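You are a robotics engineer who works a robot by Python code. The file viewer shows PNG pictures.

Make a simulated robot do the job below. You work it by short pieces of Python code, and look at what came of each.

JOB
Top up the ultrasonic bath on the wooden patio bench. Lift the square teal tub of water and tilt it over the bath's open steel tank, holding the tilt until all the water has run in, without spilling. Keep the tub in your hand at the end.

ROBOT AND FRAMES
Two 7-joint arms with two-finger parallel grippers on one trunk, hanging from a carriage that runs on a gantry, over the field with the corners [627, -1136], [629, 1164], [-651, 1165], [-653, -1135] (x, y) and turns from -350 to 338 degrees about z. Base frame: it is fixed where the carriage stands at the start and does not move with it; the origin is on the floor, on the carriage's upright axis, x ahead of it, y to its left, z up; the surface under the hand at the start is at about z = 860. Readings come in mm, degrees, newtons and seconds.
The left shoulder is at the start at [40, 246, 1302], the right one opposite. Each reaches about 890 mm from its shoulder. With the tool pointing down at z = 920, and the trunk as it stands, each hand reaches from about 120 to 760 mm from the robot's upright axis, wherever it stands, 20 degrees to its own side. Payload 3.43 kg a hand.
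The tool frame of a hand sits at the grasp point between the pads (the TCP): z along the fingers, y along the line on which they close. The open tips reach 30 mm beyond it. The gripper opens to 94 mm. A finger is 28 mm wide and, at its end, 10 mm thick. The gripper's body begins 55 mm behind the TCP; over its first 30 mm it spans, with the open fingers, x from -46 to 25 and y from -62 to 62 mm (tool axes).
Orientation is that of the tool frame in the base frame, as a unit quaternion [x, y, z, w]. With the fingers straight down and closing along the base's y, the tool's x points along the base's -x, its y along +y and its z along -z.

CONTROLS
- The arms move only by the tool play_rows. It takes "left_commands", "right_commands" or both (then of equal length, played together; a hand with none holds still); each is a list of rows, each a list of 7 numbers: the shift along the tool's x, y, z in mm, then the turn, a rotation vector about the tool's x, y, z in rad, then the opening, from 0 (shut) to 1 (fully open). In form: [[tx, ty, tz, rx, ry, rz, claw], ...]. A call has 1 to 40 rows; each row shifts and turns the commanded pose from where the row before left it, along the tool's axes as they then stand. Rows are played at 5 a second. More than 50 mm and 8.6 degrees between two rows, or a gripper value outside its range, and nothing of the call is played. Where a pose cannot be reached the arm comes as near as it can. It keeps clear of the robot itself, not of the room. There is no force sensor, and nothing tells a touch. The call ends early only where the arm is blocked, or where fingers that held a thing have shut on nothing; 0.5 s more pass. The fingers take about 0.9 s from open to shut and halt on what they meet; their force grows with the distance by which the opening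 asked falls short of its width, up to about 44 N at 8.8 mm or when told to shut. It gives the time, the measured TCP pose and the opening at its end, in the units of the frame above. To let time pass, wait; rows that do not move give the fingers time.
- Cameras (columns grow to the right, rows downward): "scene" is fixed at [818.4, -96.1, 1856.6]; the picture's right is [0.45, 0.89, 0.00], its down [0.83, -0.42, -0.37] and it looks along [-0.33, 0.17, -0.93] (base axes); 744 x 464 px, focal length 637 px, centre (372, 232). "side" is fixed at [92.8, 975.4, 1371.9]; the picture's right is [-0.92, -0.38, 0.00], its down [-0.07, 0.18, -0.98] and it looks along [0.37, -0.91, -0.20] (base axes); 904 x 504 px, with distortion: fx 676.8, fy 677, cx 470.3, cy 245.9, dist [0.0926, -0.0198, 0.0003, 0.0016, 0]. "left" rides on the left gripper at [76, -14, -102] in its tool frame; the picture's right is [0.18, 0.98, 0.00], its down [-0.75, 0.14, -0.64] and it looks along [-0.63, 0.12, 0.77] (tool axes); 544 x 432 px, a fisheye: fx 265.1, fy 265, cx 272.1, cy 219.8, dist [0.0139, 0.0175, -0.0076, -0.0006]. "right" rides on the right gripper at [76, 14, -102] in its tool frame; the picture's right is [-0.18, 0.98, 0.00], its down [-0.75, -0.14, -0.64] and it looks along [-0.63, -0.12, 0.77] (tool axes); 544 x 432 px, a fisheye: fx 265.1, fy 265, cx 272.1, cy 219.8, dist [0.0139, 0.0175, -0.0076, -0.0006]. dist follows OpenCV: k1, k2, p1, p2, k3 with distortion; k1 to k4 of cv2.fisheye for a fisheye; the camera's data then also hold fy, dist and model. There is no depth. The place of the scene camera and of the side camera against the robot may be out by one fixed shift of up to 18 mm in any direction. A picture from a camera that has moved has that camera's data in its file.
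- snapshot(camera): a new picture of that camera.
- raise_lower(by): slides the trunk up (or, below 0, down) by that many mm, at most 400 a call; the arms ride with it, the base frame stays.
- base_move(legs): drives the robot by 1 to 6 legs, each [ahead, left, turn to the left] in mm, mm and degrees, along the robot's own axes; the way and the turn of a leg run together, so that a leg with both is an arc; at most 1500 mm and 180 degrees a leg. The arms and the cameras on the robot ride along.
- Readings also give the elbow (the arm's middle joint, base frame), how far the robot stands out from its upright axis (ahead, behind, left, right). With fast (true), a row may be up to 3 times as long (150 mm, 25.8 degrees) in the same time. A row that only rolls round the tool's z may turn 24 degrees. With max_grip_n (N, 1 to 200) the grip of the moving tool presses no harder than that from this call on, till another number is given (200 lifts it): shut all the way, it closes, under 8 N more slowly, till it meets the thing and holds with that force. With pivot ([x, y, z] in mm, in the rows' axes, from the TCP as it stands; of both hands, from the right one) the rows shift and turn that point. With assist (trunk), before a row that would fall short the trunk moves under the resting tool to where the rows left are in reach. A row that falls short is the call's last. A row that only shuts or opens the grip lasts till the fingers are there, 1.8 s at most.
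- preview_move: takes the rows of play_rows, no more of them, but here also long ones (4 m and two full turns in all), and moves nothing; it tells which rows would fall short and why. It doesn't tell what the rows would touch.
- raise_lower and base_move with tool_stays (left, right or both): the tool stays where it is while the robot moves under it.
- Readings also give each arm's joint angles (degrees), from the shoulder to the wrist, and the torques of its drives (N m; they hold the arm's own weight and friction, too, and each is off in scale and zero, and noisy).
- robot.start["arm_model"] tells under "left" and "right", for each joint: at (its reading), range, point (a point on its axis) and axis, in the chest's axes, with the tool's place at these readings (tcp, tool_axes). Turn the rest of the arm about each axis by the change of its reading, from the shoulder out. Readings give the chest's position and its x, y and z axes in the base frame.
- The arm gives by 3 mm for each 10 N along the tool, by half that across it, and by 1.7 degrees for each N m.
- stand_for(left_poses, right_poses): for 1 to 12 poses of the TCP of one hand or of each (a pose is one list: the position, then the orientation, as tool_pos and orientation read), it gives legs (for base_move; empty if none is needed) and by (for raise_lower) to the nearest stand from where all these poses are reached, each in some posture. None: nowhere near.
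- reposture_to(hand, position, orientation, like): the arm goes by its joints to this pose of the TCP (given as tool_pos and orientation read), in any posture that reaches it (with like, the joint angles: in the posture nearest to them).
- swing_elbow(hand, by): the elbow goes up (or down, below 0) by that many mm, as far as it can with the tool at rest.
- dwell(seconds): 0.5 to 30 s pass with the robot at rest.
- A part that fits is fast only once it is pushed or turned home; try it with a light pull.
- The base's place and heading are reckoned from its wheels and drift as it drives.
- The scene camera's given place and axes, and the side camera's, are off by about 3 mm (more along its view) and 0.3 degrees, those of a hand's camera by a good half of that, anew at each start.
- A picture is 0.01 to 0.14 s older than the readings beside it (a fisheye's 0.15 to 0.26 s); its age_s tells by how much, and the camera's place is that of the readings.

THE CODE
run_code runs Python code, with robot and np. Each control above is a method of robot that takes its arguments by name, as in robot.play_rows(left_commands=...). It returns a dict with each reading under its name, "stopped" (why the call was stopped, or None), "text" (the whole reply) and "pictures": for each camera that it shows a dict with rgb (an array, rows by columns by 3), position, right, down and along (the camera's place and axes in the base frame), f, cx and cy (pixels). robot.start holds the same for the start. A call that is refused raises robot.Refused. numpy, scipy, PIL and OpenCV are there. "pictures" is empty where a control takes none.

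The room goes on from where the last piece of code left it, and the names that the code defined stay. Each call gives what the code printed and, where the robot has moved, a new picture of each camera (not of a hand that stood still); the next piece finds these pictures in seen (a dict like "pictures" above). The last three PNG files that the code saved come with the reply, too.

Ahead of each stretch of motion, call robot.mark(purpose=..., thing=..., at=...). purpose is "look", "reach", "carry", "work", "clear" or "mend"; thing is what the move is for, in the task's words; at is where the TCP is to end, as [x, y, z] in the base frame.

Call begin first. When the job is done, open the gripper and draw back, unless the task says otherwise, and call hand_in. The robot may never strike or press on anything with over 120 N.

Request:
begin()

```text
The code runs in /workdir/runs/start0.
clock: 0.0
left_tool_pos: [533.4, 158.3, 1328.8]
left_orientation: [0.0, 1.0, 0.0, 0.0]
left_gripper_width: 94.1
left_joint angles: [141.9, 11.4, -130.5, 74.3, -83.6, 55.0, 136.9]
left_joint torques: [18.51, 0.54, 5.46, -8.42, -0.05, -0.06, 0.01]
left_elbow: [264.1, 289.7, 1551.9]
right_tool_pos: [460.6, -219.7, 1351.9]
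right_orientation: [0.0, 1.0, 0.0, 0.0]
right_gripper_width: 94.0
right_joint angles: [154.3, 24.7, -131.9, 93.8, -83.6, 54.7, 140.0]
right_joint torques: [21.22, -1.85, 2.89, -5.55, -0.35, -0.05, -0.07]
right_elbow: [197.1, -366.0, 1579.3]
trunk travel left (down, up): [-455.0, 326.0]
robot x, y, heading: [-1.2, 0.3, -0.0]
stands out: [589.0, 94.0, 373.0, 449.0]
chest position: [-0.7, -0.1, 1303.5]
chest axes: [[1.0, 0.0, 0.0], [0.0, 1.0, 0.0], [0.0, 0.0, 1.0]]
at 0 s; pictures: scene, right, left, side
```

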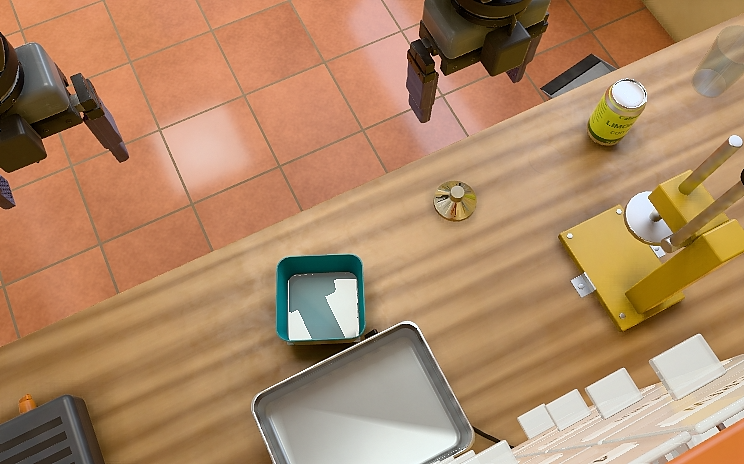

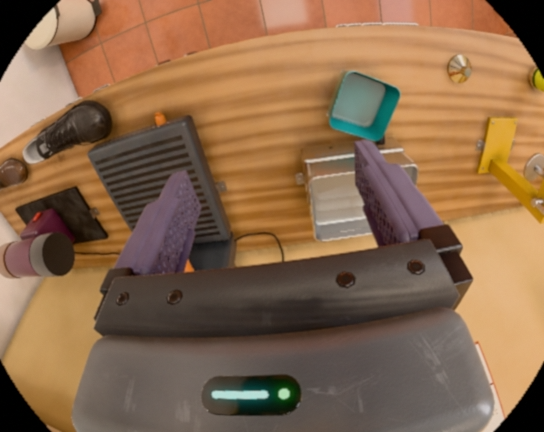

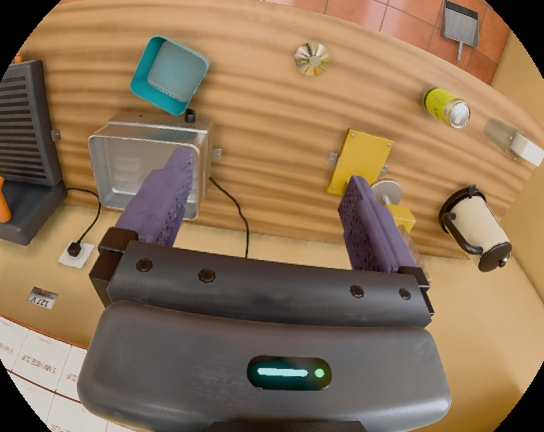

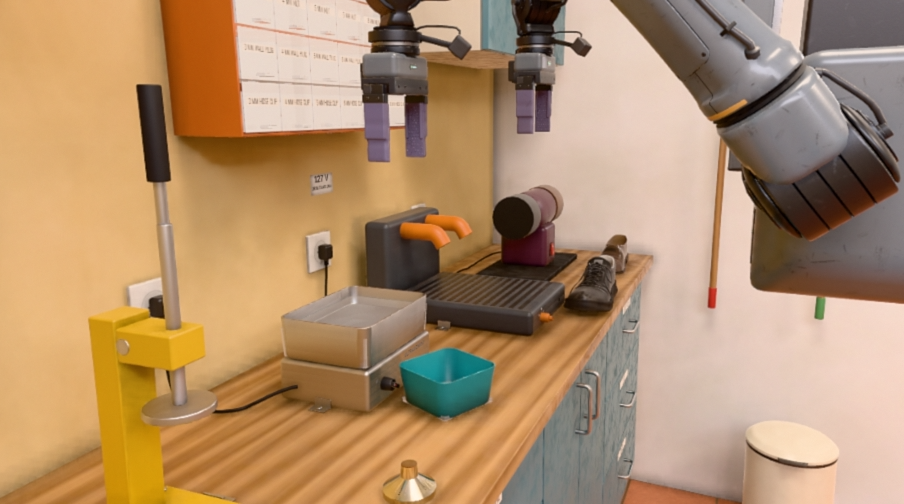

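```python
import numpy as np, cv2
from PIL import Image
S=robot.start
print(S.keys())
P=S['pictures']
for k,v in P.items():
    print(k,{a:(b if a!='rgb' else b.shape) for a,b in v.items()})
print(S['arm_model'])
def crop(p,box,sc,name):
    im=Image.fromarray(p['rgb']).crop(box)
    im=im.resize((im.width*sc,im.height*sc),Image.BICUBIC); im.save(name)
crop(P['scene'],(230,230,500,464),4,'a.png')
crop(P['side'],(260,260,520,440),4,'b.png')
crop(P['left'],(60,20,260,230),5,'c.png')
```

```text
dict_keys(['stopped', 'text', 'clock', 'left_tool_pos', 'left_orientation', 'left_gripper_width', 'left_joint angles', 'left_joint torques', 'left_elbow', 'right_tool_pos', 'right_orientation', 'right_gripper_width', 'right_joint angles', 'right_joint torques', 'right_elbow', 'trunk travel left (down, up)', 'robot x, y, heading', 'stands out', 'chest position', 'chest axes', 'pictures', 'arm_model'])
scene {'position': array([ 818.4,  -96.1, 1856.6]), 'right': array([0.4512, 0.8924, 0.    ]), 'down': array([ 0.8302, -0.4197, -0.367 ]), 'along': array([-0.3276,  0.1656, -0.9302]), 'f': 637.4, 'cx': 372.0, 'cy': 232.0, 'age_s': 0.033, 'rgb': (464, 744, 3)}
right {'position': array([ 383.6, -206.8, 1453.6]), 'right': array([1.843e-01, 9.829e-01, 3.000e-04]), 'down': array([ 0.7534, -0.1414,  0.6421]), 'along': array([ 0.6312, -0.1181, -0.7666]), 'f': 265.1, 'cx': 272.1, 'cy': 219.8, 'fy': 265.0, 'dist': array([ 0.0139,  0.0175, -0.0076, -0.0006]), 'model': 'fisheye', 'age_s': 0.156, 'rgb': (432, 544, 3)}
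left {'position': array([ 457.5,  144.2, 1431.4]), 'right': array([-0.1838,  0.983 , -0.0014]), 'down': array([0.7537, 0.1418, 0.6417]), 'along': array([ 0.6309,  0.1169, -0.7669]), 'f': 265.1, 'cx': 272.1, 'cy': 219.8, 'fy': 265.0, 'dist': array([ 0.0139,  0.0175, -0.0076, -0.0006]), 'model': 'fisheye', 'age_s': 0.205, 'rgb': (432, 544, 3)}
side {'position': array([  92.8,  975.4, 1371.9]), 'right': array([-0.9247, -0.3806,  0.    ]), 'down': array([-0.0747,  0.1816, -0.9805]), 'along': array([ 0.3732, -0.9067, -0.1963]), 'f': 676.8, 'cx': 470.3, 'cy': 245.9, 'fy': 677.0, 'dist': array([ 0.0926, -0.0198,  0.0003,  0.0016,  0.    ]), 'model': 'radial', 'age_s': 0.036, 'rgb': (504, 904, 3)}
{'left': {'at': [141.94, 11.41, -130.52, 74.32, -83.65, 55.01, 136.92], 'range': [[-66.0, 170.0], [-23.0, 147.0], [-147.0, 147.0], [2.0, 144.0], [-84.0, 84.0], [-115.0, 115.0], [-172.0, 172.0]], 'point': [[40.0, 173.2, 0.0], [40.0, 246.2, 0.0], [101.4, 266.3, 78.5], [263.6, 289.9, 252.7], [487.6, 114.2, 260.4], [534.4, 157.9, 215.6], [534.4, 157.9, 160.6]], 'axis': [[0.0, -1.0, 0.0], [-0.7873, 0.0, 0.6165], [-0.6043, -0.1978, -0.7718], [0.5193, 0.6369, -0.5698], [-0.4186, -0.3918, -0.8193], [-0.683, 0.7304, -0.0003], [-0.0003, 0.0001, 1.0]], 'slides': [False, False, False, False, False, False, False], 'tcp': [534.4, 157.9, 25.6], 'tool_axes': [[-1.0, 0.0, -0.0003], [0.0, 1.0, -0.0001], [0.0003, -0.0001, -1.0]]}, 'right': {'at': [154.32, 24.66, -131.9, 93.82, -83.65, 54.74, 139.98], 'range': [[-66.0, 170.0], [-23.0, 147.0], [-147.0, 147.0], [2.0, 144.0], [-84.0, 84.0], [-115.0, 115.0], [-172.0, 172.0]], 'point': [[40.0, -173.2, 0.0], [40.0, -246.2, 0.0], [80.0, -288.6, 83.3], [196.4, -366.4, 277.2], [410.8, -179.1, 284.6], [459.7, -220.2, 239.5], [459.7, -220.2, 184.5]], 'axis': [[0.0,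 -1.0, 0.0], [0.9012, 0.0, -0.4333], [0.3938, -0.4172, 0.8191], [-0.55, 0.607, 0.5736], [0.442, -0.3712, 0.8166], [0.6434, 0.7655, -0.0003], [-0.0001, -0.0003, -1.0]], 'slides': [False, False, False, False, False, False, False], 'tcp': [459.7, -220.2, 49.5], 'tool_axes': [[-1.0, 0.0005, 0.0001], [0.0005, 1.0, -0.0003], [-0.0001, -0.0003, -1.0]]}}
at 0 s; pictures: a.png, b.png, c.png
```

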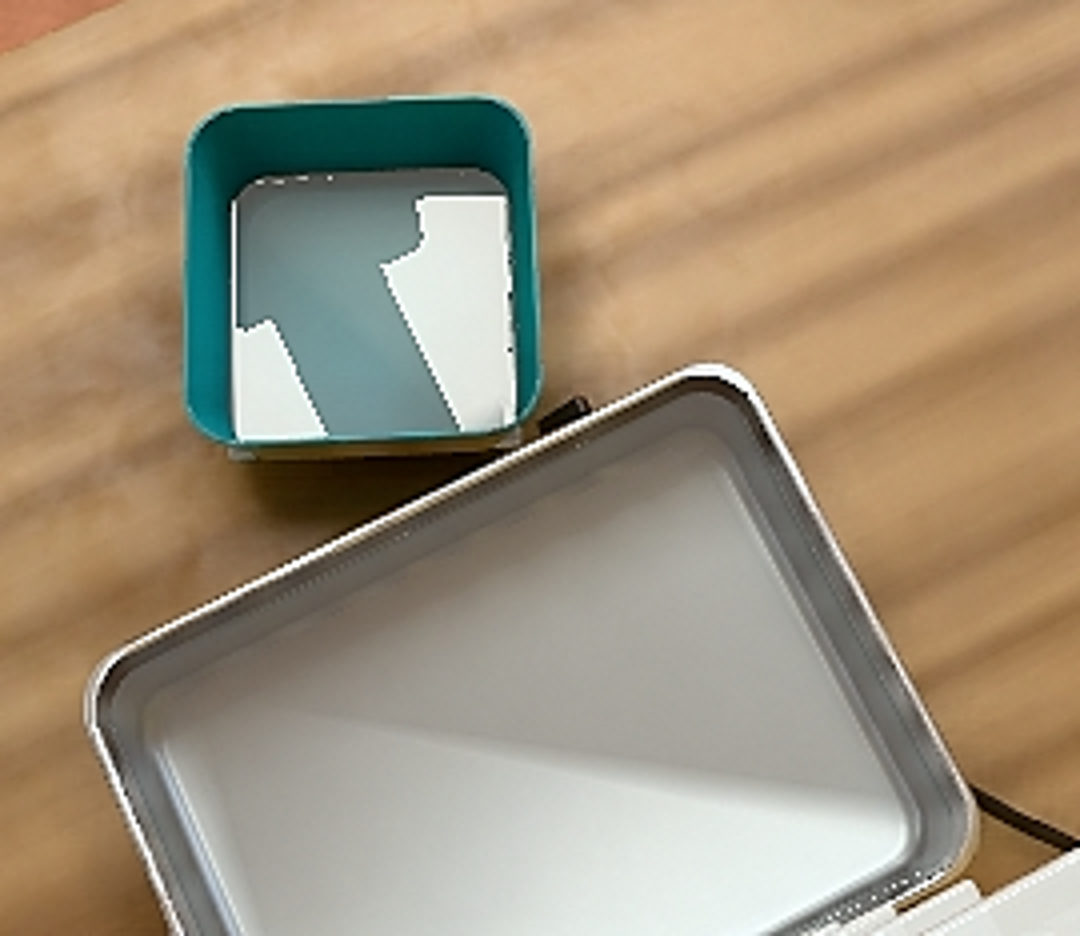

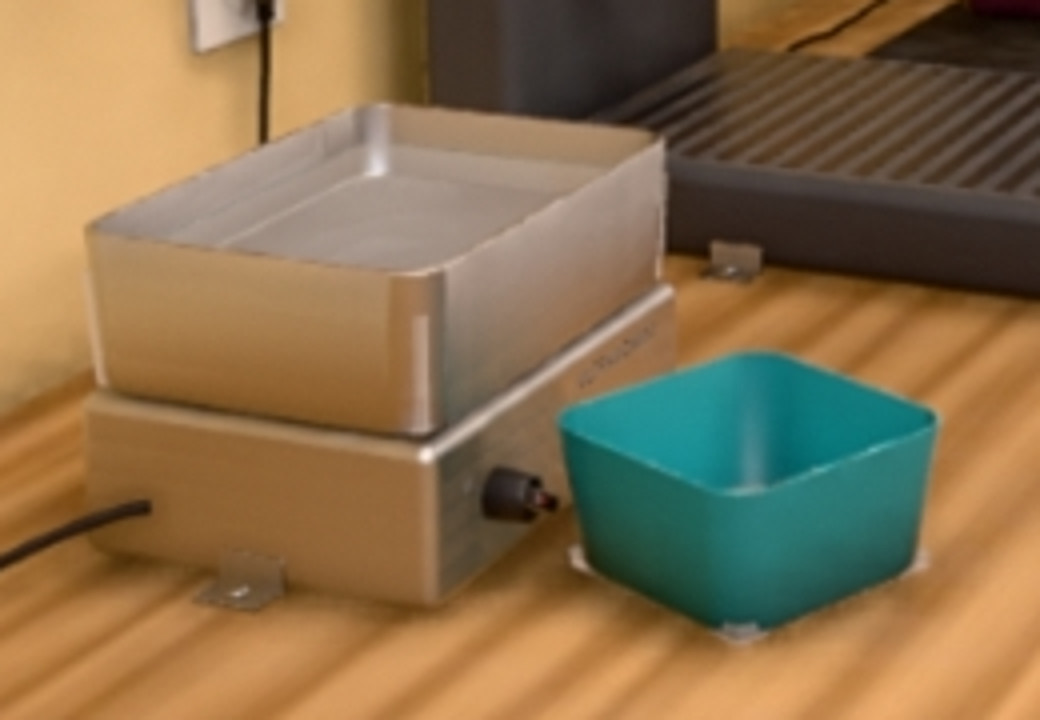

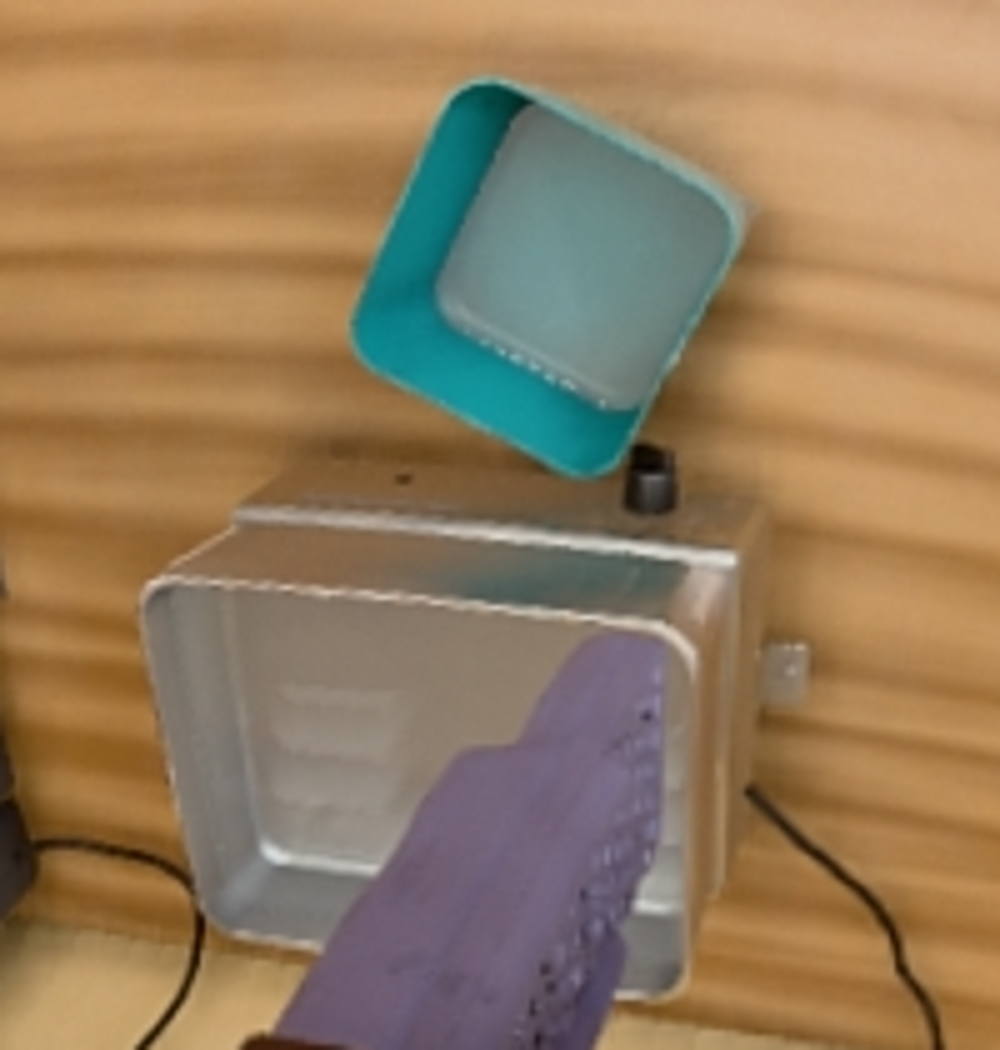

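```python
def proj(p,X,shift=np.zeros(3)):
    X=np.atleast_2d(X)-(p['position']+shift)
    x=X@p['right'];y=X@p['down'];z=X@p['along']
    fx=p['f'];fy=p.get('fy',fx);m=p.get('model')
    if m=='fisheye':
        r=np.hypot(x,y);th=np.arctan2(r,z);k=p['dist']
        td=th*(1+k[0]*th**2+k[1]*th**4+k[2]*th**6+k[3]*th**8)
        a=x/r*td;b=y/r*td
    else:
        a=x/z;b=y/z
        if m=='radial':
            k1,k2,p1,p2,k3=p['dist'];r2=a*a+b*b;c=1+k1*r2+k2*r2**2+k3*r2**3
            a,b=a*c+2*p1*a*b+p2*(r2+2*a*a), b*c+p1*(r2+2*b*b)+2*p2*a*b
    return np.c_[a*fx+p['cx'],b*fy+p['cy']]
def ray(p,u,v):
    fx=p['f'];fy=p.get('fy',fx);m=p.get('model')
    K=np.array([[fx,0,p['cx']],[0,fy,p['cy']],[0,0,1.]])
    pt=np.array([[[u,v]]],float)
    if m=='fisheye': a,b=cv2.fisheye.undistortPoints(pt,K,np.array(p['dist']))[0,0]
    elif m=='radial': a,b=cv2.undistortPoints(pt,K,np.array(p['dist']))[0,0]
    else: a,b=(u-p['cx'])/fx,(v-p['cy'])/fy
    d=a*p['right']+b*p['down']+p['along'];return d/np.linalg.norm(d)
def onz(p,u,v,z,shift=np.zeros(3)):
    d=ray(p,u,v);o=p['position']+shift;return o+d*(z-o[2])/d[2]
def tri(obs):
    A=np.zeros((3,3));b=np.zeros(3)
    for p,u,v in obs:
        d=ray(p,u,v);M=np.eye(3)-np.outer(d,d);A+=M;b+=M@p['position']
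    X=np.linalg.solve(A,b)
    return X,[np.round(np.linalg.norm(np.cross(ray(p,u,v),X-p['position'])),1) for p,u,v in obs]
crop(P['right'],(280,50,440,260),5,'a.png')
crop(P['left'],(120,25,220,125),10,'b.png')
crop(P['side'],(385,335,505,430),9,'c.png')
```

```text
at 0 s; pictures: a.png, b.png, c.png
```

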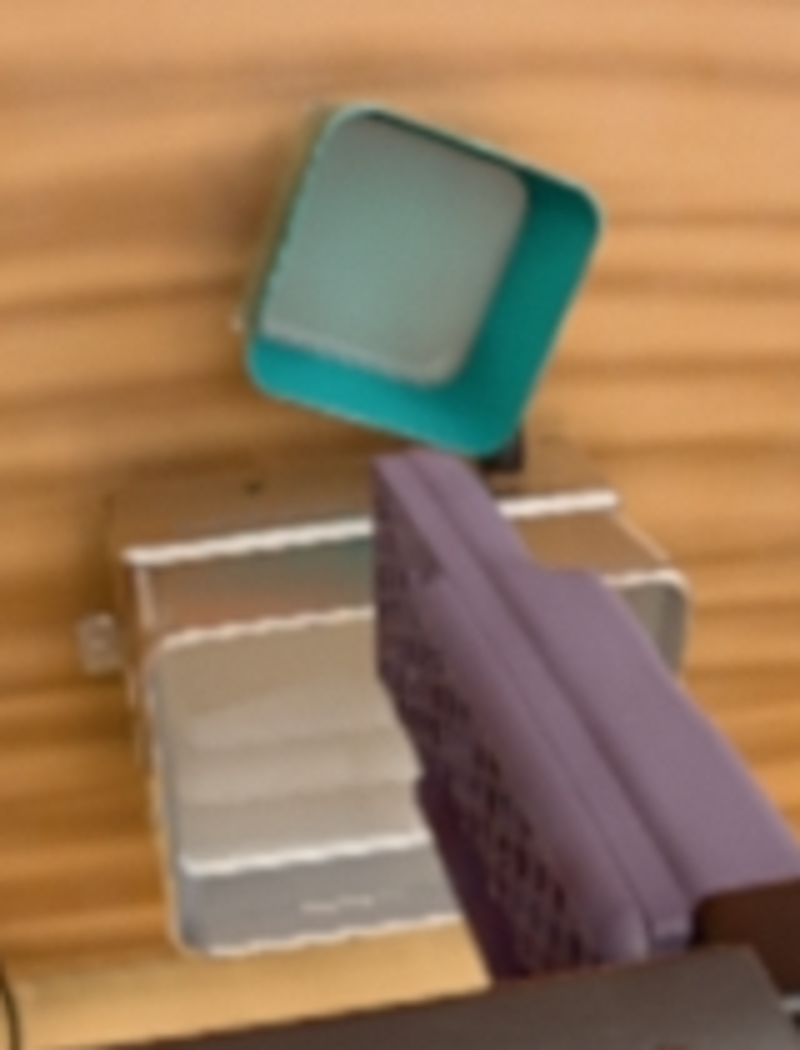

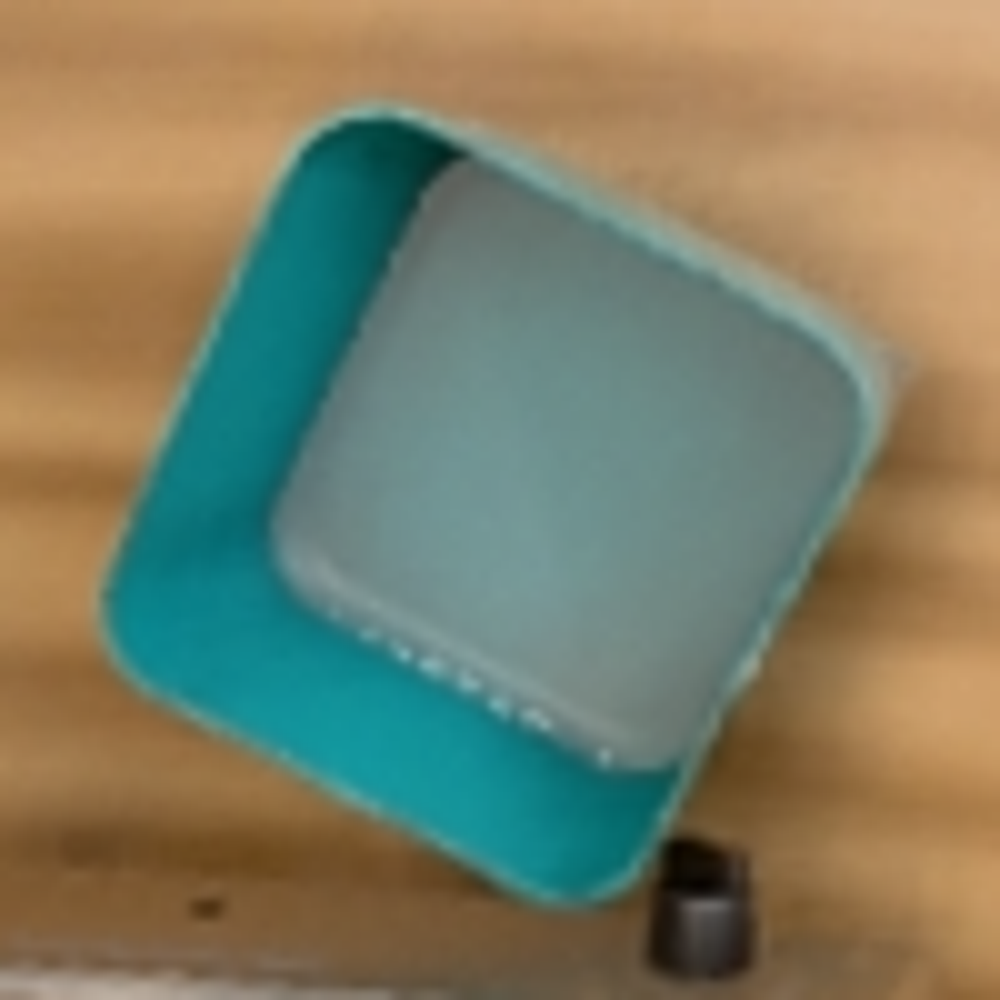

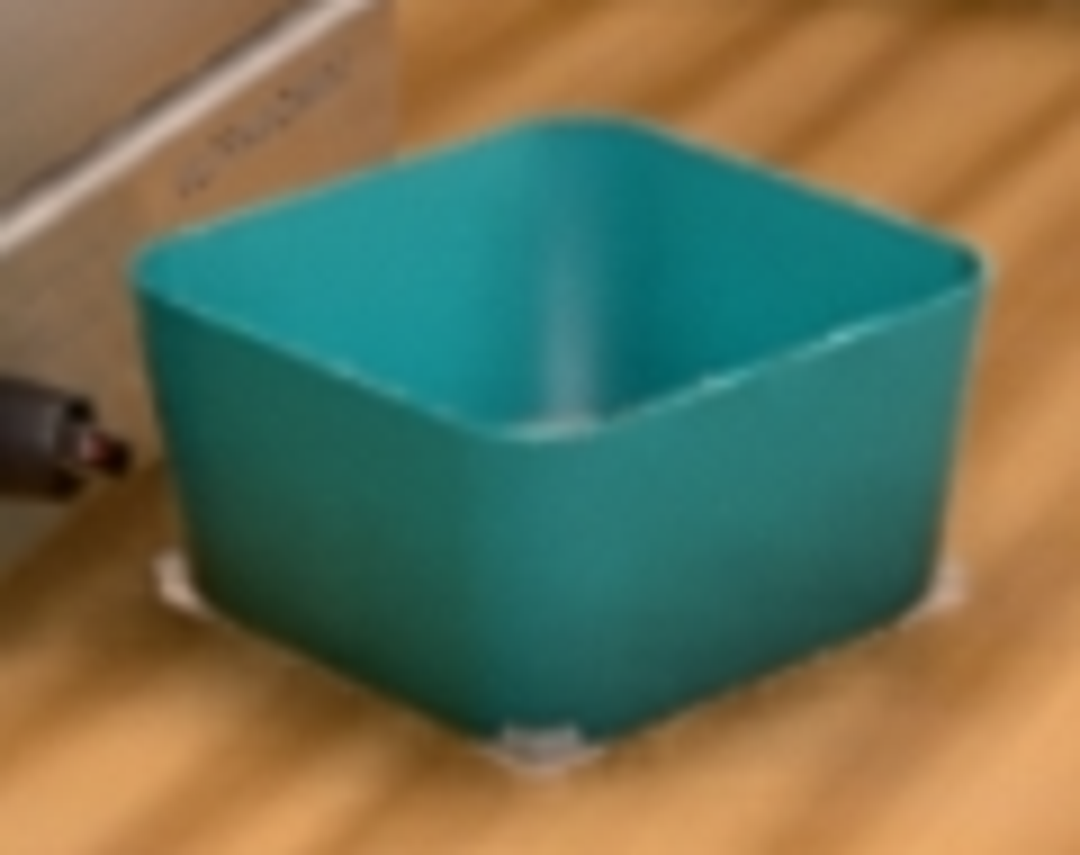

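```python
from scipy.optimize import least_squares
def c2p(pts,box,sc): 
    pts=np.array(pts,float); return (pts+0.5)/sc-0.5+np.array(box[:2])
tub_obs={
'scene':c2p([(187,160),(186,250),(186,380),(200,430),(260,443),(400,439),(480,434),(528,415),(539,360),(536,250),(531,150),(518,110),(470,97),(350,100),(250,104),(202,120)],(230,230),4),
'left':c2p([(380,108),(300,145),(250,245),(180,400),(110,570),(110,650),(200,715),(350,795),(500,885),(570,905),(645,868),(720,725),(810,560),(872,430),(845,360),(720,277),(560,185)],(120,25),10),
'right':c2p([(360,107),(325,130),(290,230),(250,340),(258,385),(330,412),(400,436),(480,454),(515,428),(555,335),(598,235),(590,195),(520,162),(430,127)],(280,50),5),
'side':c2p([(135,272),(170,240),(350,180),(500,130),(580,113),(650,125),(800,180),(950,240),(985,268),(950,295),(830,340),(715,382),(540,438),(440,415),(300,350),(180,300)],(385,335),9)}
tank_obs={
'scene':c2p([(90,705),(110,660),(250,585),(450,485),(660,382),(715,368),(755,395),(850,570),(965,785),(975,830),(945,872),(130,825),(170,920)],(230,230),4),
'left':c2p([(145,600),(175,580),(400,598),(640,622),(690,660),(692,800),(688,960),(660,997),(300,950),(220,930),(175,790)],(60,20),5),
'right':c2p([(170,642),(260,628),(360,612),(620,580),(680,582),(688,620),(150,690),(165,850),(185,945),(300,937),(440,918)],(280,50),5),
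'side':c2p([(90,230),(220,165),(340,110),(385,103),(500,114),(640,129),(663,140),(560,200),(450,262),(405,273),(250,254),(110,237)],(260,260),4)}
def sdf(q,a,b,r):
    d=np.abs(q)-np.array([a-r,b-r]); return np.linalg.norm(np.maximum(d,0),axis=1)+np.minimum(d.max(1),0)-r
def res1(obs,cx,cy,z,yaw,a,b,r,sh):
    out=[]
    c,s=np.cos(yaw),np.sin(yaw)
    for k,pts in obs.items():
        X=np.array([onz(P[k],u,v,z,sh[k]) for u,v in pts])
        q=(X[:,:2]-[cx,cy])@np.array([[c,-s],[s,c]])
        out.append(sdf(q,a,b,r)*(0.5 if k=='side' else 1))
    return np.concatenate(out)
def shs(x): return {'scene':x[14:17]+x[17:20],'side':x[14:17]+x[20:23],'left':x[23:26],'right':x[26:29]}
def res(x):
    sh=shs(x)
    return np.r_[res1(tub_obs,*x[:7],sh),res1(tank_obs,*x[7:14],sh),x[14:17]/10,x[17:23]/6,x[23:29]/2.5]
x0=np.r_[560,-60,930,-0.45,65,65,15, 740,-60,1000,0,85,120,15,np.zeros(15)]
o=least_squares(res,x0);np.set_printoptions(precision=2,suppress=True)
print(o.x[:7],np.degrees(o.x[3]));print(o.x[7:14],np.degrees(o.x[10]));print(shs(o.x));print(o.fun)
SH=shs(o.x)
```

```text
[558.9  -43.22 923.4   -0.43  64.96  64.82  19.36] -24.37320095448799
[ 751.97  -68.33 1003.31    0.     88.81  119.25   19.87] 0.15898941154068189
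{'scene': array([  6.34,   5.34, -19.09]), 'side': array([  1.77,   1.89, -14.29]), 'left': array([-1.78,  0.19,  0.04]), 'right': array([ 1.57, -0.38,  0.84])}
[-0.06 -0.12 -0.74 -0.38 -0.18  0.52 -0.06  0.21 -0.05  0.43  0.03  0.46
 -0.45  0.29  0.3   0.31 -0.3  -0.08 -0.05  0.09 -0.06  0.26 -0.89 -0.93
  0.74 -0.06  1.09  0.73  0.28 -0.27 -1.21 -0.04  0.94  0.34  0.49 -0.02
  0.25  0.27  0.24  1.25 -0.38 -0.22 -1.01 -0.83  0.41  0.43  0.28 -0.38
 -1.23 -0.58  0.04  0.78  0.07  0.35 -0.32 -0.78 -1.06 -0.75 -0.68  0.48
  0.04 -0.44  0.01 -0.25  0.27  0.59  0.36 -0.48 -0.29 -0.05 -0.12 -0.64
  0.25 -0.16  0.59  0.71 -0.53  0.9   0.34  0.49 -0.92  0.07 -0.66 -1.31
  1.41  0.95 -0.61 -0.24 -1.3  -0.27 -0.6   0.65  0.64 -1.86  0.07  0.14
 -1.35  0.31  0.34 -0.85  0.66  0.15  0.8   1.09  0.28  0.17  0.05  0.91
  0.63  1.53  0.34  0.31 -1.41  0.48  0.38 -0.82 -0.28 -0.2  -0.02 -0.71
  0.08  0.02  0.63 -0.15  0.34]
at 0 s; pictures: none, as the robot has not moved
```

```python
def tri2(obs):
    A=np.zeros((3,3));b=np.zeros(3)
    for k,u,v in obs:
        p=P[k];d=ray(p,u,v);M=np.eye(3)-np.outer(d,d);A+=M;b+=M@(p['position']+SH[k])
    X=np.linalg.solve(A,b)
    return X,[float(np.round(np.linalg.norm(np.cross(ray(P[k],u,v),X-P[k]['position']-SH[k])),1)) for k,u,v in obs]
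# base corners
for z in (855,860,865):
    print(z,[onz(P['side'],*c2p([q],(385,335),9)[0],z,SH['side']) for q in [(160,598),(545,775),(965,597)]])
# bracket of the bath
print(tri2([('side',*c2p([(238,594)],(260,260),4)[0]),('left',*c2p([(787,670)],(60,20),5)[0])]))
print('bolt',tri2([('scene',570,237),('left',354,133)]), tri2([('scene',457.5,192),('left',313,59),('right',460,68),('side',409,463)]))
# water surface
wat={'scene':c2p([(232,205),(232,300),(234,420),(250,183),(330,175),(470,168),(500,180),(510,250),(517,400)],(230,230),4),
'left':c2p([(440,175),(380,280),(320,410),(275,510),(285,585),(400,660),(600,765),(660,768)],(120,25),10),
'right':c2p([(265,338),(340,362),(420,386),(455,375),(490,300),(527,210),(515,178),(450,145),(380,118)],(280,50),5)}
o2=least_squares(lambda x:res1(wat,558.9,-43.2,x[0],-0.425,x[1],x[1],x[2],SH),[880,55,15]);print(o2.x,o2.fun)
crop(P['side'],(140,0,600,330),2,'a.png')
crop(P['scene'],(440,280,744,464),3,'b.png')
crop(P['left'],(0,200,200,432),4,'c.png')
```

```text
855 [array([631.84, -13.44, 855.  ]), array([530.41,  27.84, 855.  ]), array([486.33, -73.55, 855.  ])]
860 [array([626.5 ,  -3.58, 860.  ]), array([526.07,  37.28, 860.  ]), array([482.43, -63.09, 860.  ])]
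865 [array([621.15,   6.28, 865.  ]), array([521.73,  46.73, 865.  ]), array([478.53, -52.64, 865.  ])]
(array([750.85,  63.43, 854.25]), [0.7, 0.7])
bolt (array([634.  , 372.61, 853.8 ]), [0.0, 0.0]) (array([489.31, 228.73, 886.24]), [7.1, 2.0, 11.1, 5.5])
[864.2   56.28  19.4 ] [ 0.2  -1.38 -1.47  0.14 -1.35 -0.55  0.48 -1.39 -0.58 -0.28  0.01 -0.38
 -0.31  0.09  0.53 -0.24 -0.42  0.83  0.87  0.25  0.36  0.07  0.85  0.01
  1.62  2.06]
at 0 s; pictures: a.png, b.png, c.png
```

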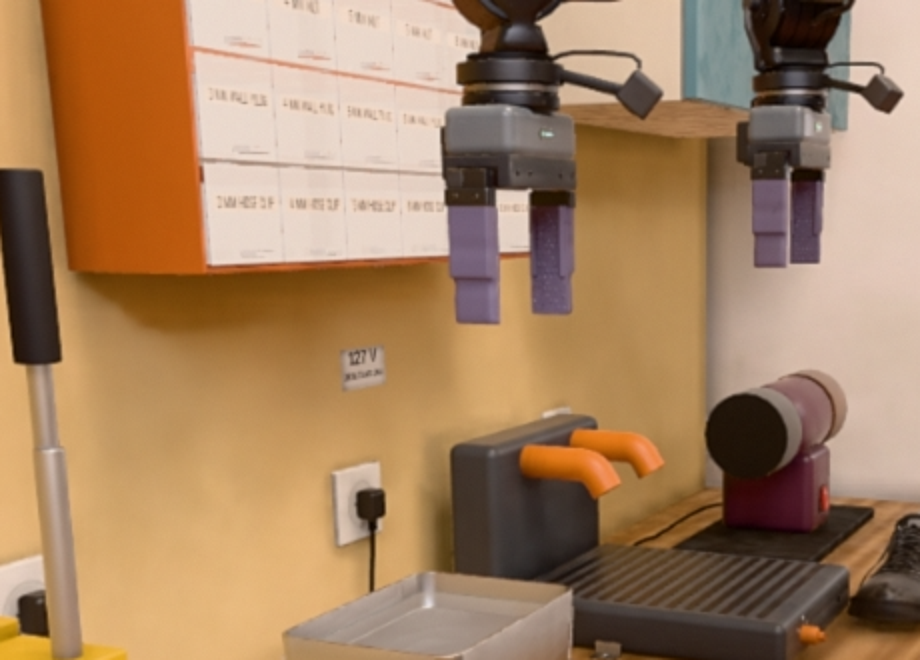

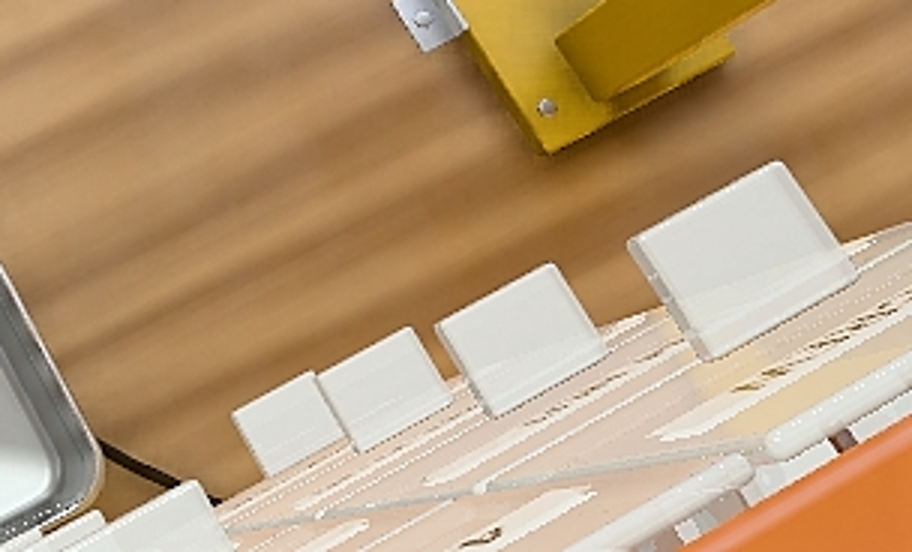

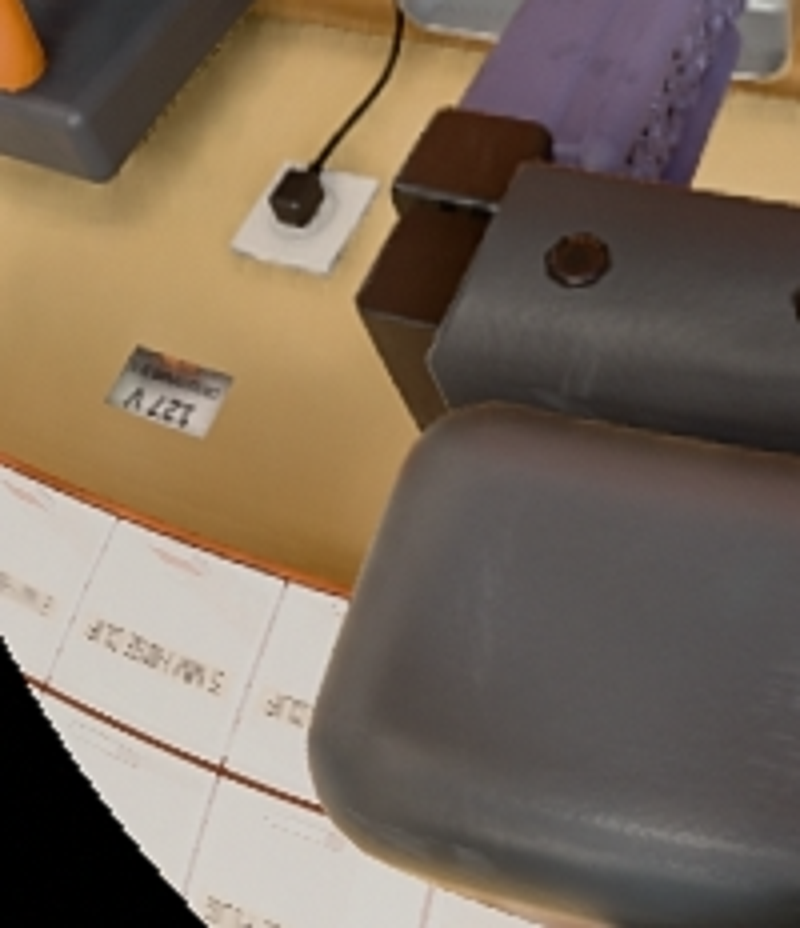

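```python
print('sticker',tri2([('side',321,184),('left',42.5,298)]))
def onx(k,u,v,x):
    d=ray(P[k],u,v);o=P[k]['position']+SH[k];return o+d*(x-o[0])/d[0]
for x in (780,800,820,840,860):
    print(x,onx('side',243.5,136,x),onx('side',403,127.5,x),onx('left',1,316,x),onx('left',87.5,348,x))
print(onx('side',175,135,980))
for uv in [(0,347),(300,212),(540,104)]: print('edge',onz(P['scene'],*uv,853,SH['scene']))
print('press lever top',tri2([('side',150,87),('scene',743,178)]))
print('tray',[onz(P['scene'],*uv,900,SH['scene']) for uv in [(72,395),(100,460)]])
print('tray back',tri2([('side',368,224),('left',25,245)]))
# tank water level
def overlay(k,curves,box,sc,name,pp=None,sh=None):
    p=pp or P[k]; sh=SH[k] if sh is None else sh
    im=np.array(Image.fromarray(p['rgb']).crop(box).resize(((box[2]-box[0])*sc,(box[3]-box[1])*sc),Image.BICUBIC))
    for C,col in curves:
        uv=(proj(p,C,sh)-box[:2]+0.5)*sc-0.5
        cv2.polylines(im,[np.round(uv).astype(np.int32)],True,col,1,cv2.LINE_AA)
    Image.fromarray(im).save(name)
def rr(cx,cy,z,yaw,a,b,r):
    pts=[]
    for i,(sx,sy) in enumerate([(1,1),(-1,1),(-1,-1),(1,-1)]):
        for t in np.linspace(0,np.pi/2,7)+i*np.pi/2:
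            pts.append([sx*(a-r)+r*np.cos(t),sy*(b-r)+r*np.sin(t)])
    pts=np.array(pts);c,s=np.cos(yaw),np.sin(yaw)
    return np.c_[pts@np.array([[c,s],[-s,c]])+[cx,cy],np.full(len(pts),z)]
TUB=o.x[:7].copy();TANK=o.x[7:14].copy()
cv=[(rr(*TUB),(255,0,0)),(rr(*TANK),(255,0,0)),(rr(TUB[0],TUB[1],853,TUB[3],56,56,18),(0,0,255))]
overlay('side',cv,(260,260,520,440),4,'a.png');overlay('scene',cv,(230,230,500,464),4,'b.png')
```

```text
sticker (array([1000.14, -325.3 , 1192.26]), [1.0, 1.0])
780 [ 780.    175.21 1319.14] [ 780.   -314.32 1321.23] [ 780.   -193.32 1341.72] [ 780.    -30.25 1339.38]
800 [ 800.    151.81 1318.02] [ 800.   -352.   1320.17] [ 800.   -214.15 1336.18] [ 800.    -41.03 1333.7 ]
820 [ 820.   128.4 1316.9] [ 820.   -389.69 1319.11] [ 820.   -234.98 1330.65] [ 820.    -51.8  1328.02]
840 [ 840.    105.   1315.78] [ 840.   -427.38 1318.05] [ 840.   -255.8  1325.11] [ 840.    -62.57 1322.34]
860 [ 860.     81.6  1314.65] [ 860.   -465.07 1316.99] [ 860.   -276.63 1319.58] [ 860.    -73.34 1316.66]
[ 980.    102.79 1314.23]
edge [ 388.87 -516.55  853.  ]
edge [391.13  -7.21 853.  ]
edge [393.24 466.83 853.  ]
press lever top (array([ 768.6 ,  309.83, 1370.62]), [26.1, 26.1])
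tray [array([ 524.77, -421.93,  900.  ]), array([ 627.63, -413.43,  900.  ])]
tray back (array([ 948.71, -438.87, 1085.35]), [0.9, 0.9])
at 0 s; pictures: a.png, b.png
```

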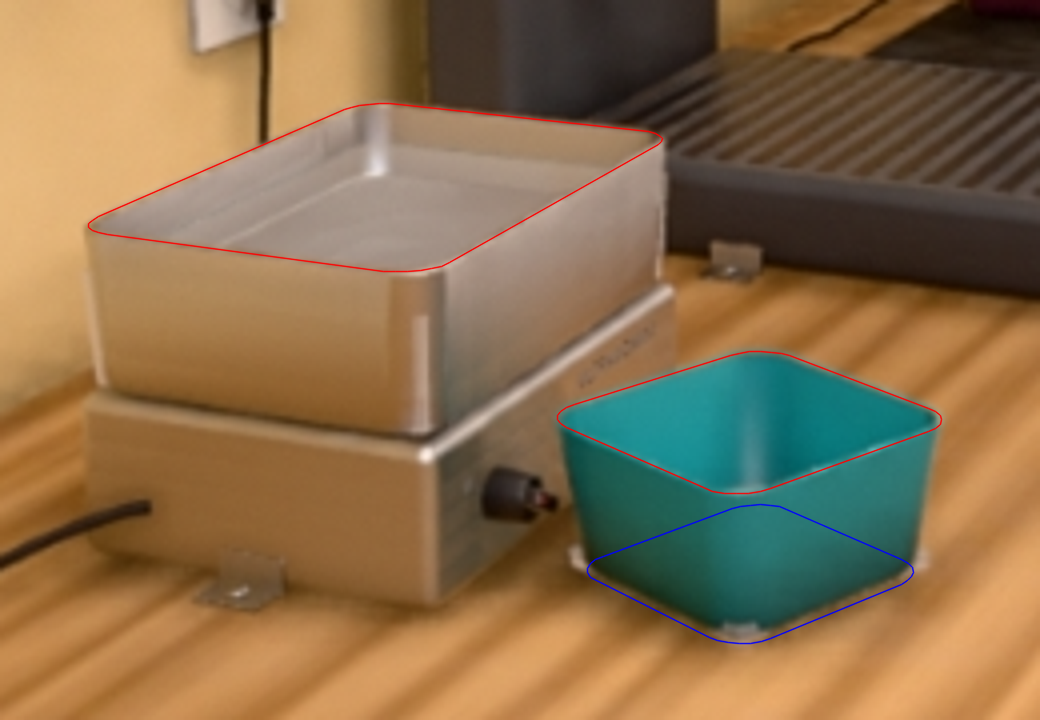

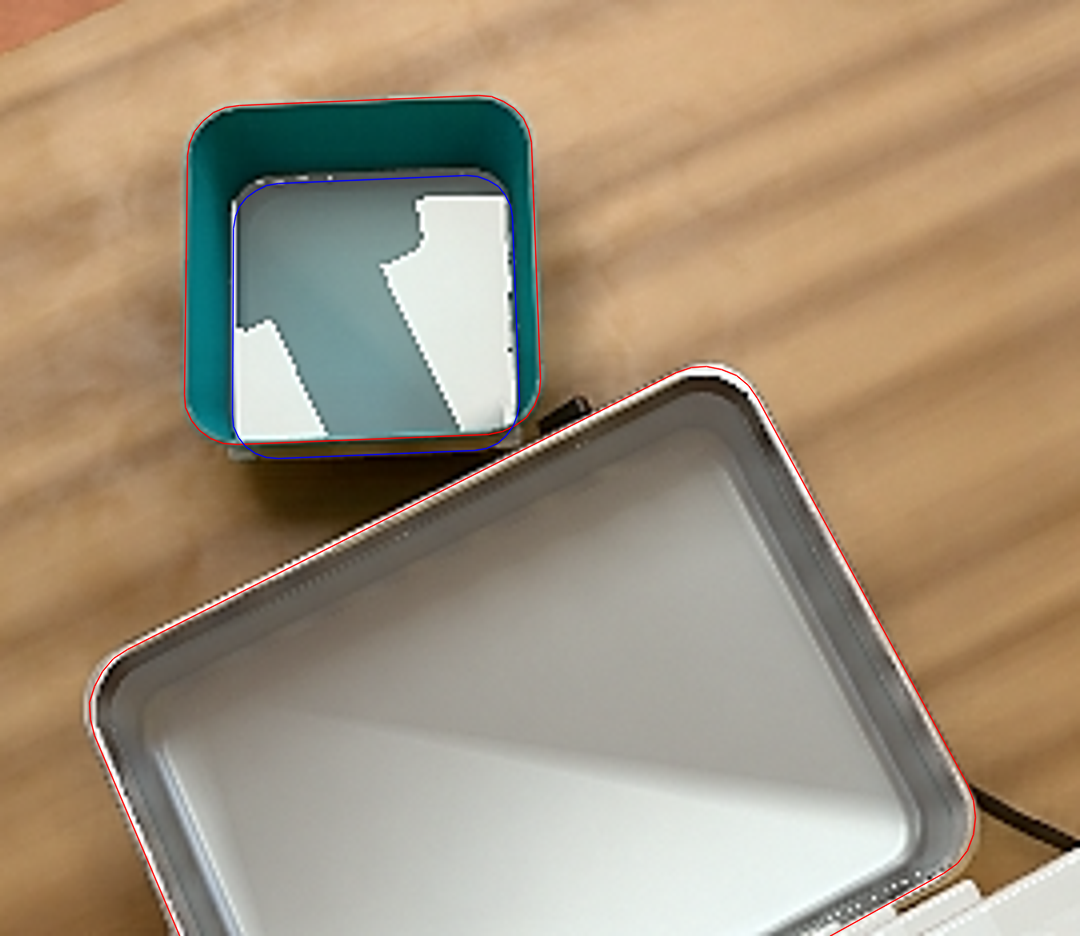

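```python
from scipy.spatial.transform import Rotation as Rot, Slerp
def Rz(a): return Rot.from_euler('z',a,degrees=True).as_matrix()
def Rax(ax,a): return Rot.from_rotvec(np.array(ax,float)/np.linalg.norm(ax)*np.radians(a)).as_matrix()
def mkT(R,p): T=np.eye(4);T[:3,:3]=R;T[:3,3]=p;return T
def poseT(r,h): return mkT(Rot.from_quat(r[h+'_orientation']).as_matrix(),r[h+'_tool_pos'])
def rows_of(Ts,claw):
    out=[]
    cl=np.broadcast_to(claw,(len(Ts)-1,))
    for A,B,c in zip(Ts[:-1],Ts[1:],cl):
        D=np.linalg.inv(A)@B
        out.append([*map(float,D[:3,3]),*map(float,Rot.from_matrix(D[:3,:3]).as_rotvec()),float(c)])
    return out
def interp(A,B,ss):
    sl=Slerp([0,1],Rot.from_matrix([A[:3,:3],B[:3,:3]]))
    return [mkT(sl(s).as_matrix(),A[:3,3]*(1-s)+B[:3,3]*s) for s in ss]
FL=7.3
def grasp_in_tub(wall,lean,flip,depth=8,along=0):
    # tub frame: origin at the rim centre. wall = azimuth of the outward normal
    n=Rz(wall)@[1,0,0];t=Rz(wall)@[0,1,0];f=np.radians(FL)
    up=np.array([0,0,1.])*np.cos(f)+n*np.sin(f); nn=n*np.cos(f)-np.array([0,0,1.])*np.sin(f)
    z=-(up*np.cos(np.radians(lean))+t*np.sin(np.radians(lean)));y=nn*flip;x=np.cross(y,z)
    return mkT(np.c_[x,y,z],n*TUB[4]-up*depth+t*along)
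T_tub=mkT(Rz(np.degrees(TUB[3])),TUB[:3])
def lip_in_tub(c): return Rz(c)@[(TUB[4]-TUB[6])*2**.5+TUB[6],0,0]
def tub_pour(c,az,tilt,lip):
    R=Rax(Rz(az)@[0,1,0],tilt)@Rz(az-c)
    return mkT(R,np.array(lip)-R@lip_in_tub(c))
G=grasp_in_tub(180,-20,-1)
T0=poseT(S,'left');Tg=T_tub@G
print(Tg)
r=robot.preview_move(left_commands=rows_of([T0,Tg],0.5))
print({k:v for k,v in r.items() if k!='pictures'})
```

```text
[[  0.43   0.9   -0.03 500.66]
 [  0.84  -0.41  -0.36 -16.83]
 [ -0.34   0.13  -0.93 915.47]
 [  0.     0.     0.     1.  ]]
{'stopped': None, 'text': 'every row is in reach', 'every row is in reach': ''}
at 0 s; pictures: scene, side
```

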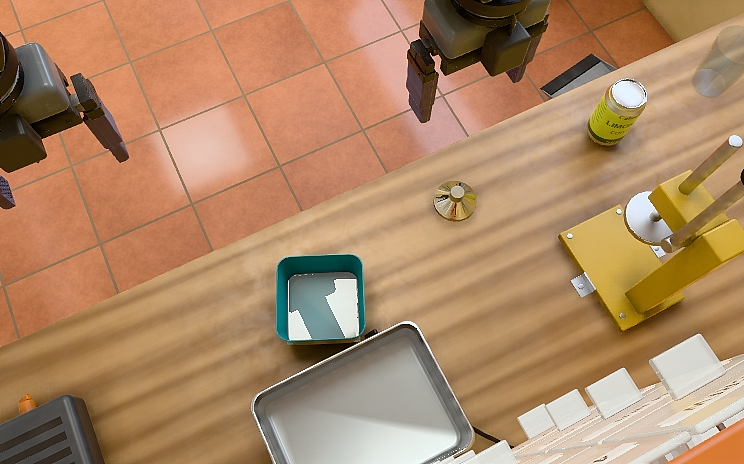

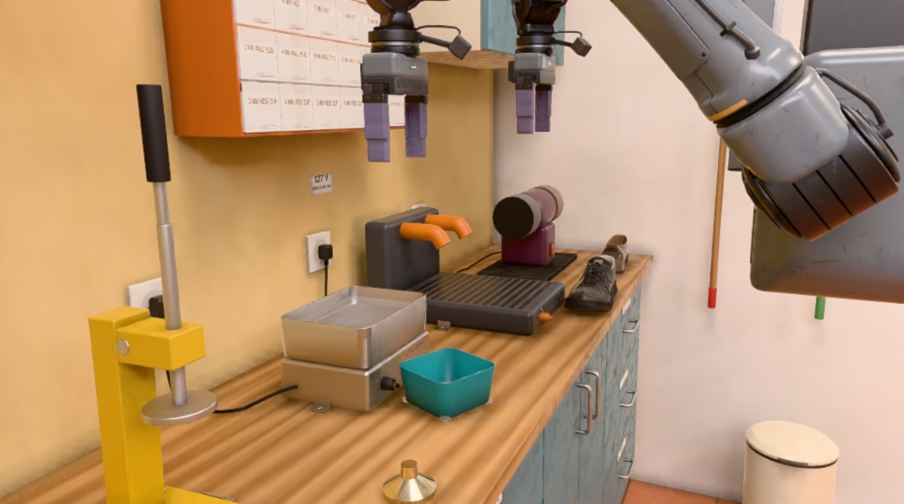

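```python
AM=S['arm_model'];CH=np.array(S['chest position'])
def rod(a,t):
    K=np.array([[0,-a[2],a[1]],[a[2],0,-a[0]],[-a[1],a[0],0]]);return np.eye(3)+np.sin(t)*K+(1-np.cos(t))*K@K
MD={h:dict(at=np.radians(AM[h]['at']),rg=np.radians(AM[h]['range']),pt=np.array(AM[h]['point']),ax=np.array([np.array(a)/np.linalg.norm(a) for a in AM[h]['axis']]),tcp=np.array(AM[h]['tcp']),R=np.array(AM[h]['tool_axes']).T) for h in AM}
def fk(h,q):
    m=MD[h];R=np.eye(3);t=CH.copy();ps=[];axs=[]
    for i in range(7):
        ps.append(R@m['pt'][i]+t);axs.append(R@m['ax'][i])
        Ri=rod(m['ax'][i],q[i]-m['at'][i]);t=t+R@(m['pt'][i]-Ri@m['pt'][i]);R=R@Ri
    return R@m['R'],R@m['tcp']+t,np.array(ps),np.array(axs)
def ik(h,q,T,n=6):
    m=MD[h];mid=m['rg'].mean(1);hw=(m['rg'][:,1]-m['rg'][:,0])/2;q=q.copy()
    for it in range(n):
        R,p,ps,axs=fk(h,q);E=T[:3,:3]@R.T
        e=np.r_[(T[:3,3]-p)/300,0.5*np.array([E[2,1]-E[1,2],E[0,2]-E[2,0],E[1,0]-E[0,1]])]
        J=np.r_[np.cross(axs,p-ps).T/300,axs.T]
        Ji=J.T@np.linalg.inv(J@J.T+1e-4*np.eye(6));u=(q-mid)/hw
        dq=Ji@e+(np.eye(7)-Ji@J)@(-0.25*u**3/hw)*(it<n-2)
        q=np.clip(q+np.clip(dq,-.25,.25),m['rg'][:,0],m['rg'][:,1])
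    return q,np.linalg.norm(e)
def track(h,q,Ts):
    Q=[];er=[]
    for T in Ts:
        q,e=ik(h,q,T);Q.append(q);er.append(e)
    return np.array(Q),np.array(er)
def margin(h,Q): 
    rg=MD[h]['rg'];return np.degrees(np.minimum(Q-rg[:,0],rg[:,1]-Q).min(0))
import time;t0=time.time();out=[]
tyaw=np.degrees(TUB[3])
for h in ('left','right'):
  T0=poseT(S,h)
  for wall in (90,180,270):
    for lean in (-35,-15,0,15,35):
      for flip in (1,-1):
        G=grasp_in_tub(wall,lean,flip);Tg=T_tub@G
        rot0=np.degrees(Rot.from_matrix(T0[:3,:3].T@Tg[:3,:3]).magnitude())
        if rot0>125: continue
        Q0,e0=track(h,MD[h]['at'],interp(T0,Tg,np.linspace(0,1,12)))
        if e0[-1]>0.01: continue
        for c in (wall+135,wall-135):
          for az in (-120,-90,-60,-30,0,30,60,90,120):
            dy=(az-c-tyaw+180)%360-180
            if abs(dy)>75: continue
            A=tub_pour(c,az,0,[750,-68,1105])
            Ts=[T@G for T in interp(T_tub,A,np.linspace(0,1,6))]+[tub_pour(c,az,t,[750,-68,1105-70*min(t,90)/90])@G for t in np.linspace(15,105,7)]
            Q,e=track(h,Q0[-1],Ts)
            if e.max()>0.02: continue
            ps=np.array([fk(h,q)[2] for q in Q])
            cam=Ts[-1]@[76,0,-102,1]
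            out.append((margin(h,Q).min(),h,wall,lean,flip,c%360,az,round(dy),round(rot0),int(np.degrees(np.abs(np.diff(Q,axis=0)).sum())),int(ps[:,3:,0].max()),ps[-1,5].astype(int),cam[:3].astype(int)))
print(time.time()-t0,len(out))
for x in sorted(out,key=lambda x:-x[0])[:45]: print(round(x[0]),*x[1:])
```

```text
6.290400266647339 1
26 right 180 35 1 315 -90 -21 76 434 640 [ 613 -226 1060] [ 615 -110 1072]
at 0 s; pictures: none, as the robot has not moved
```

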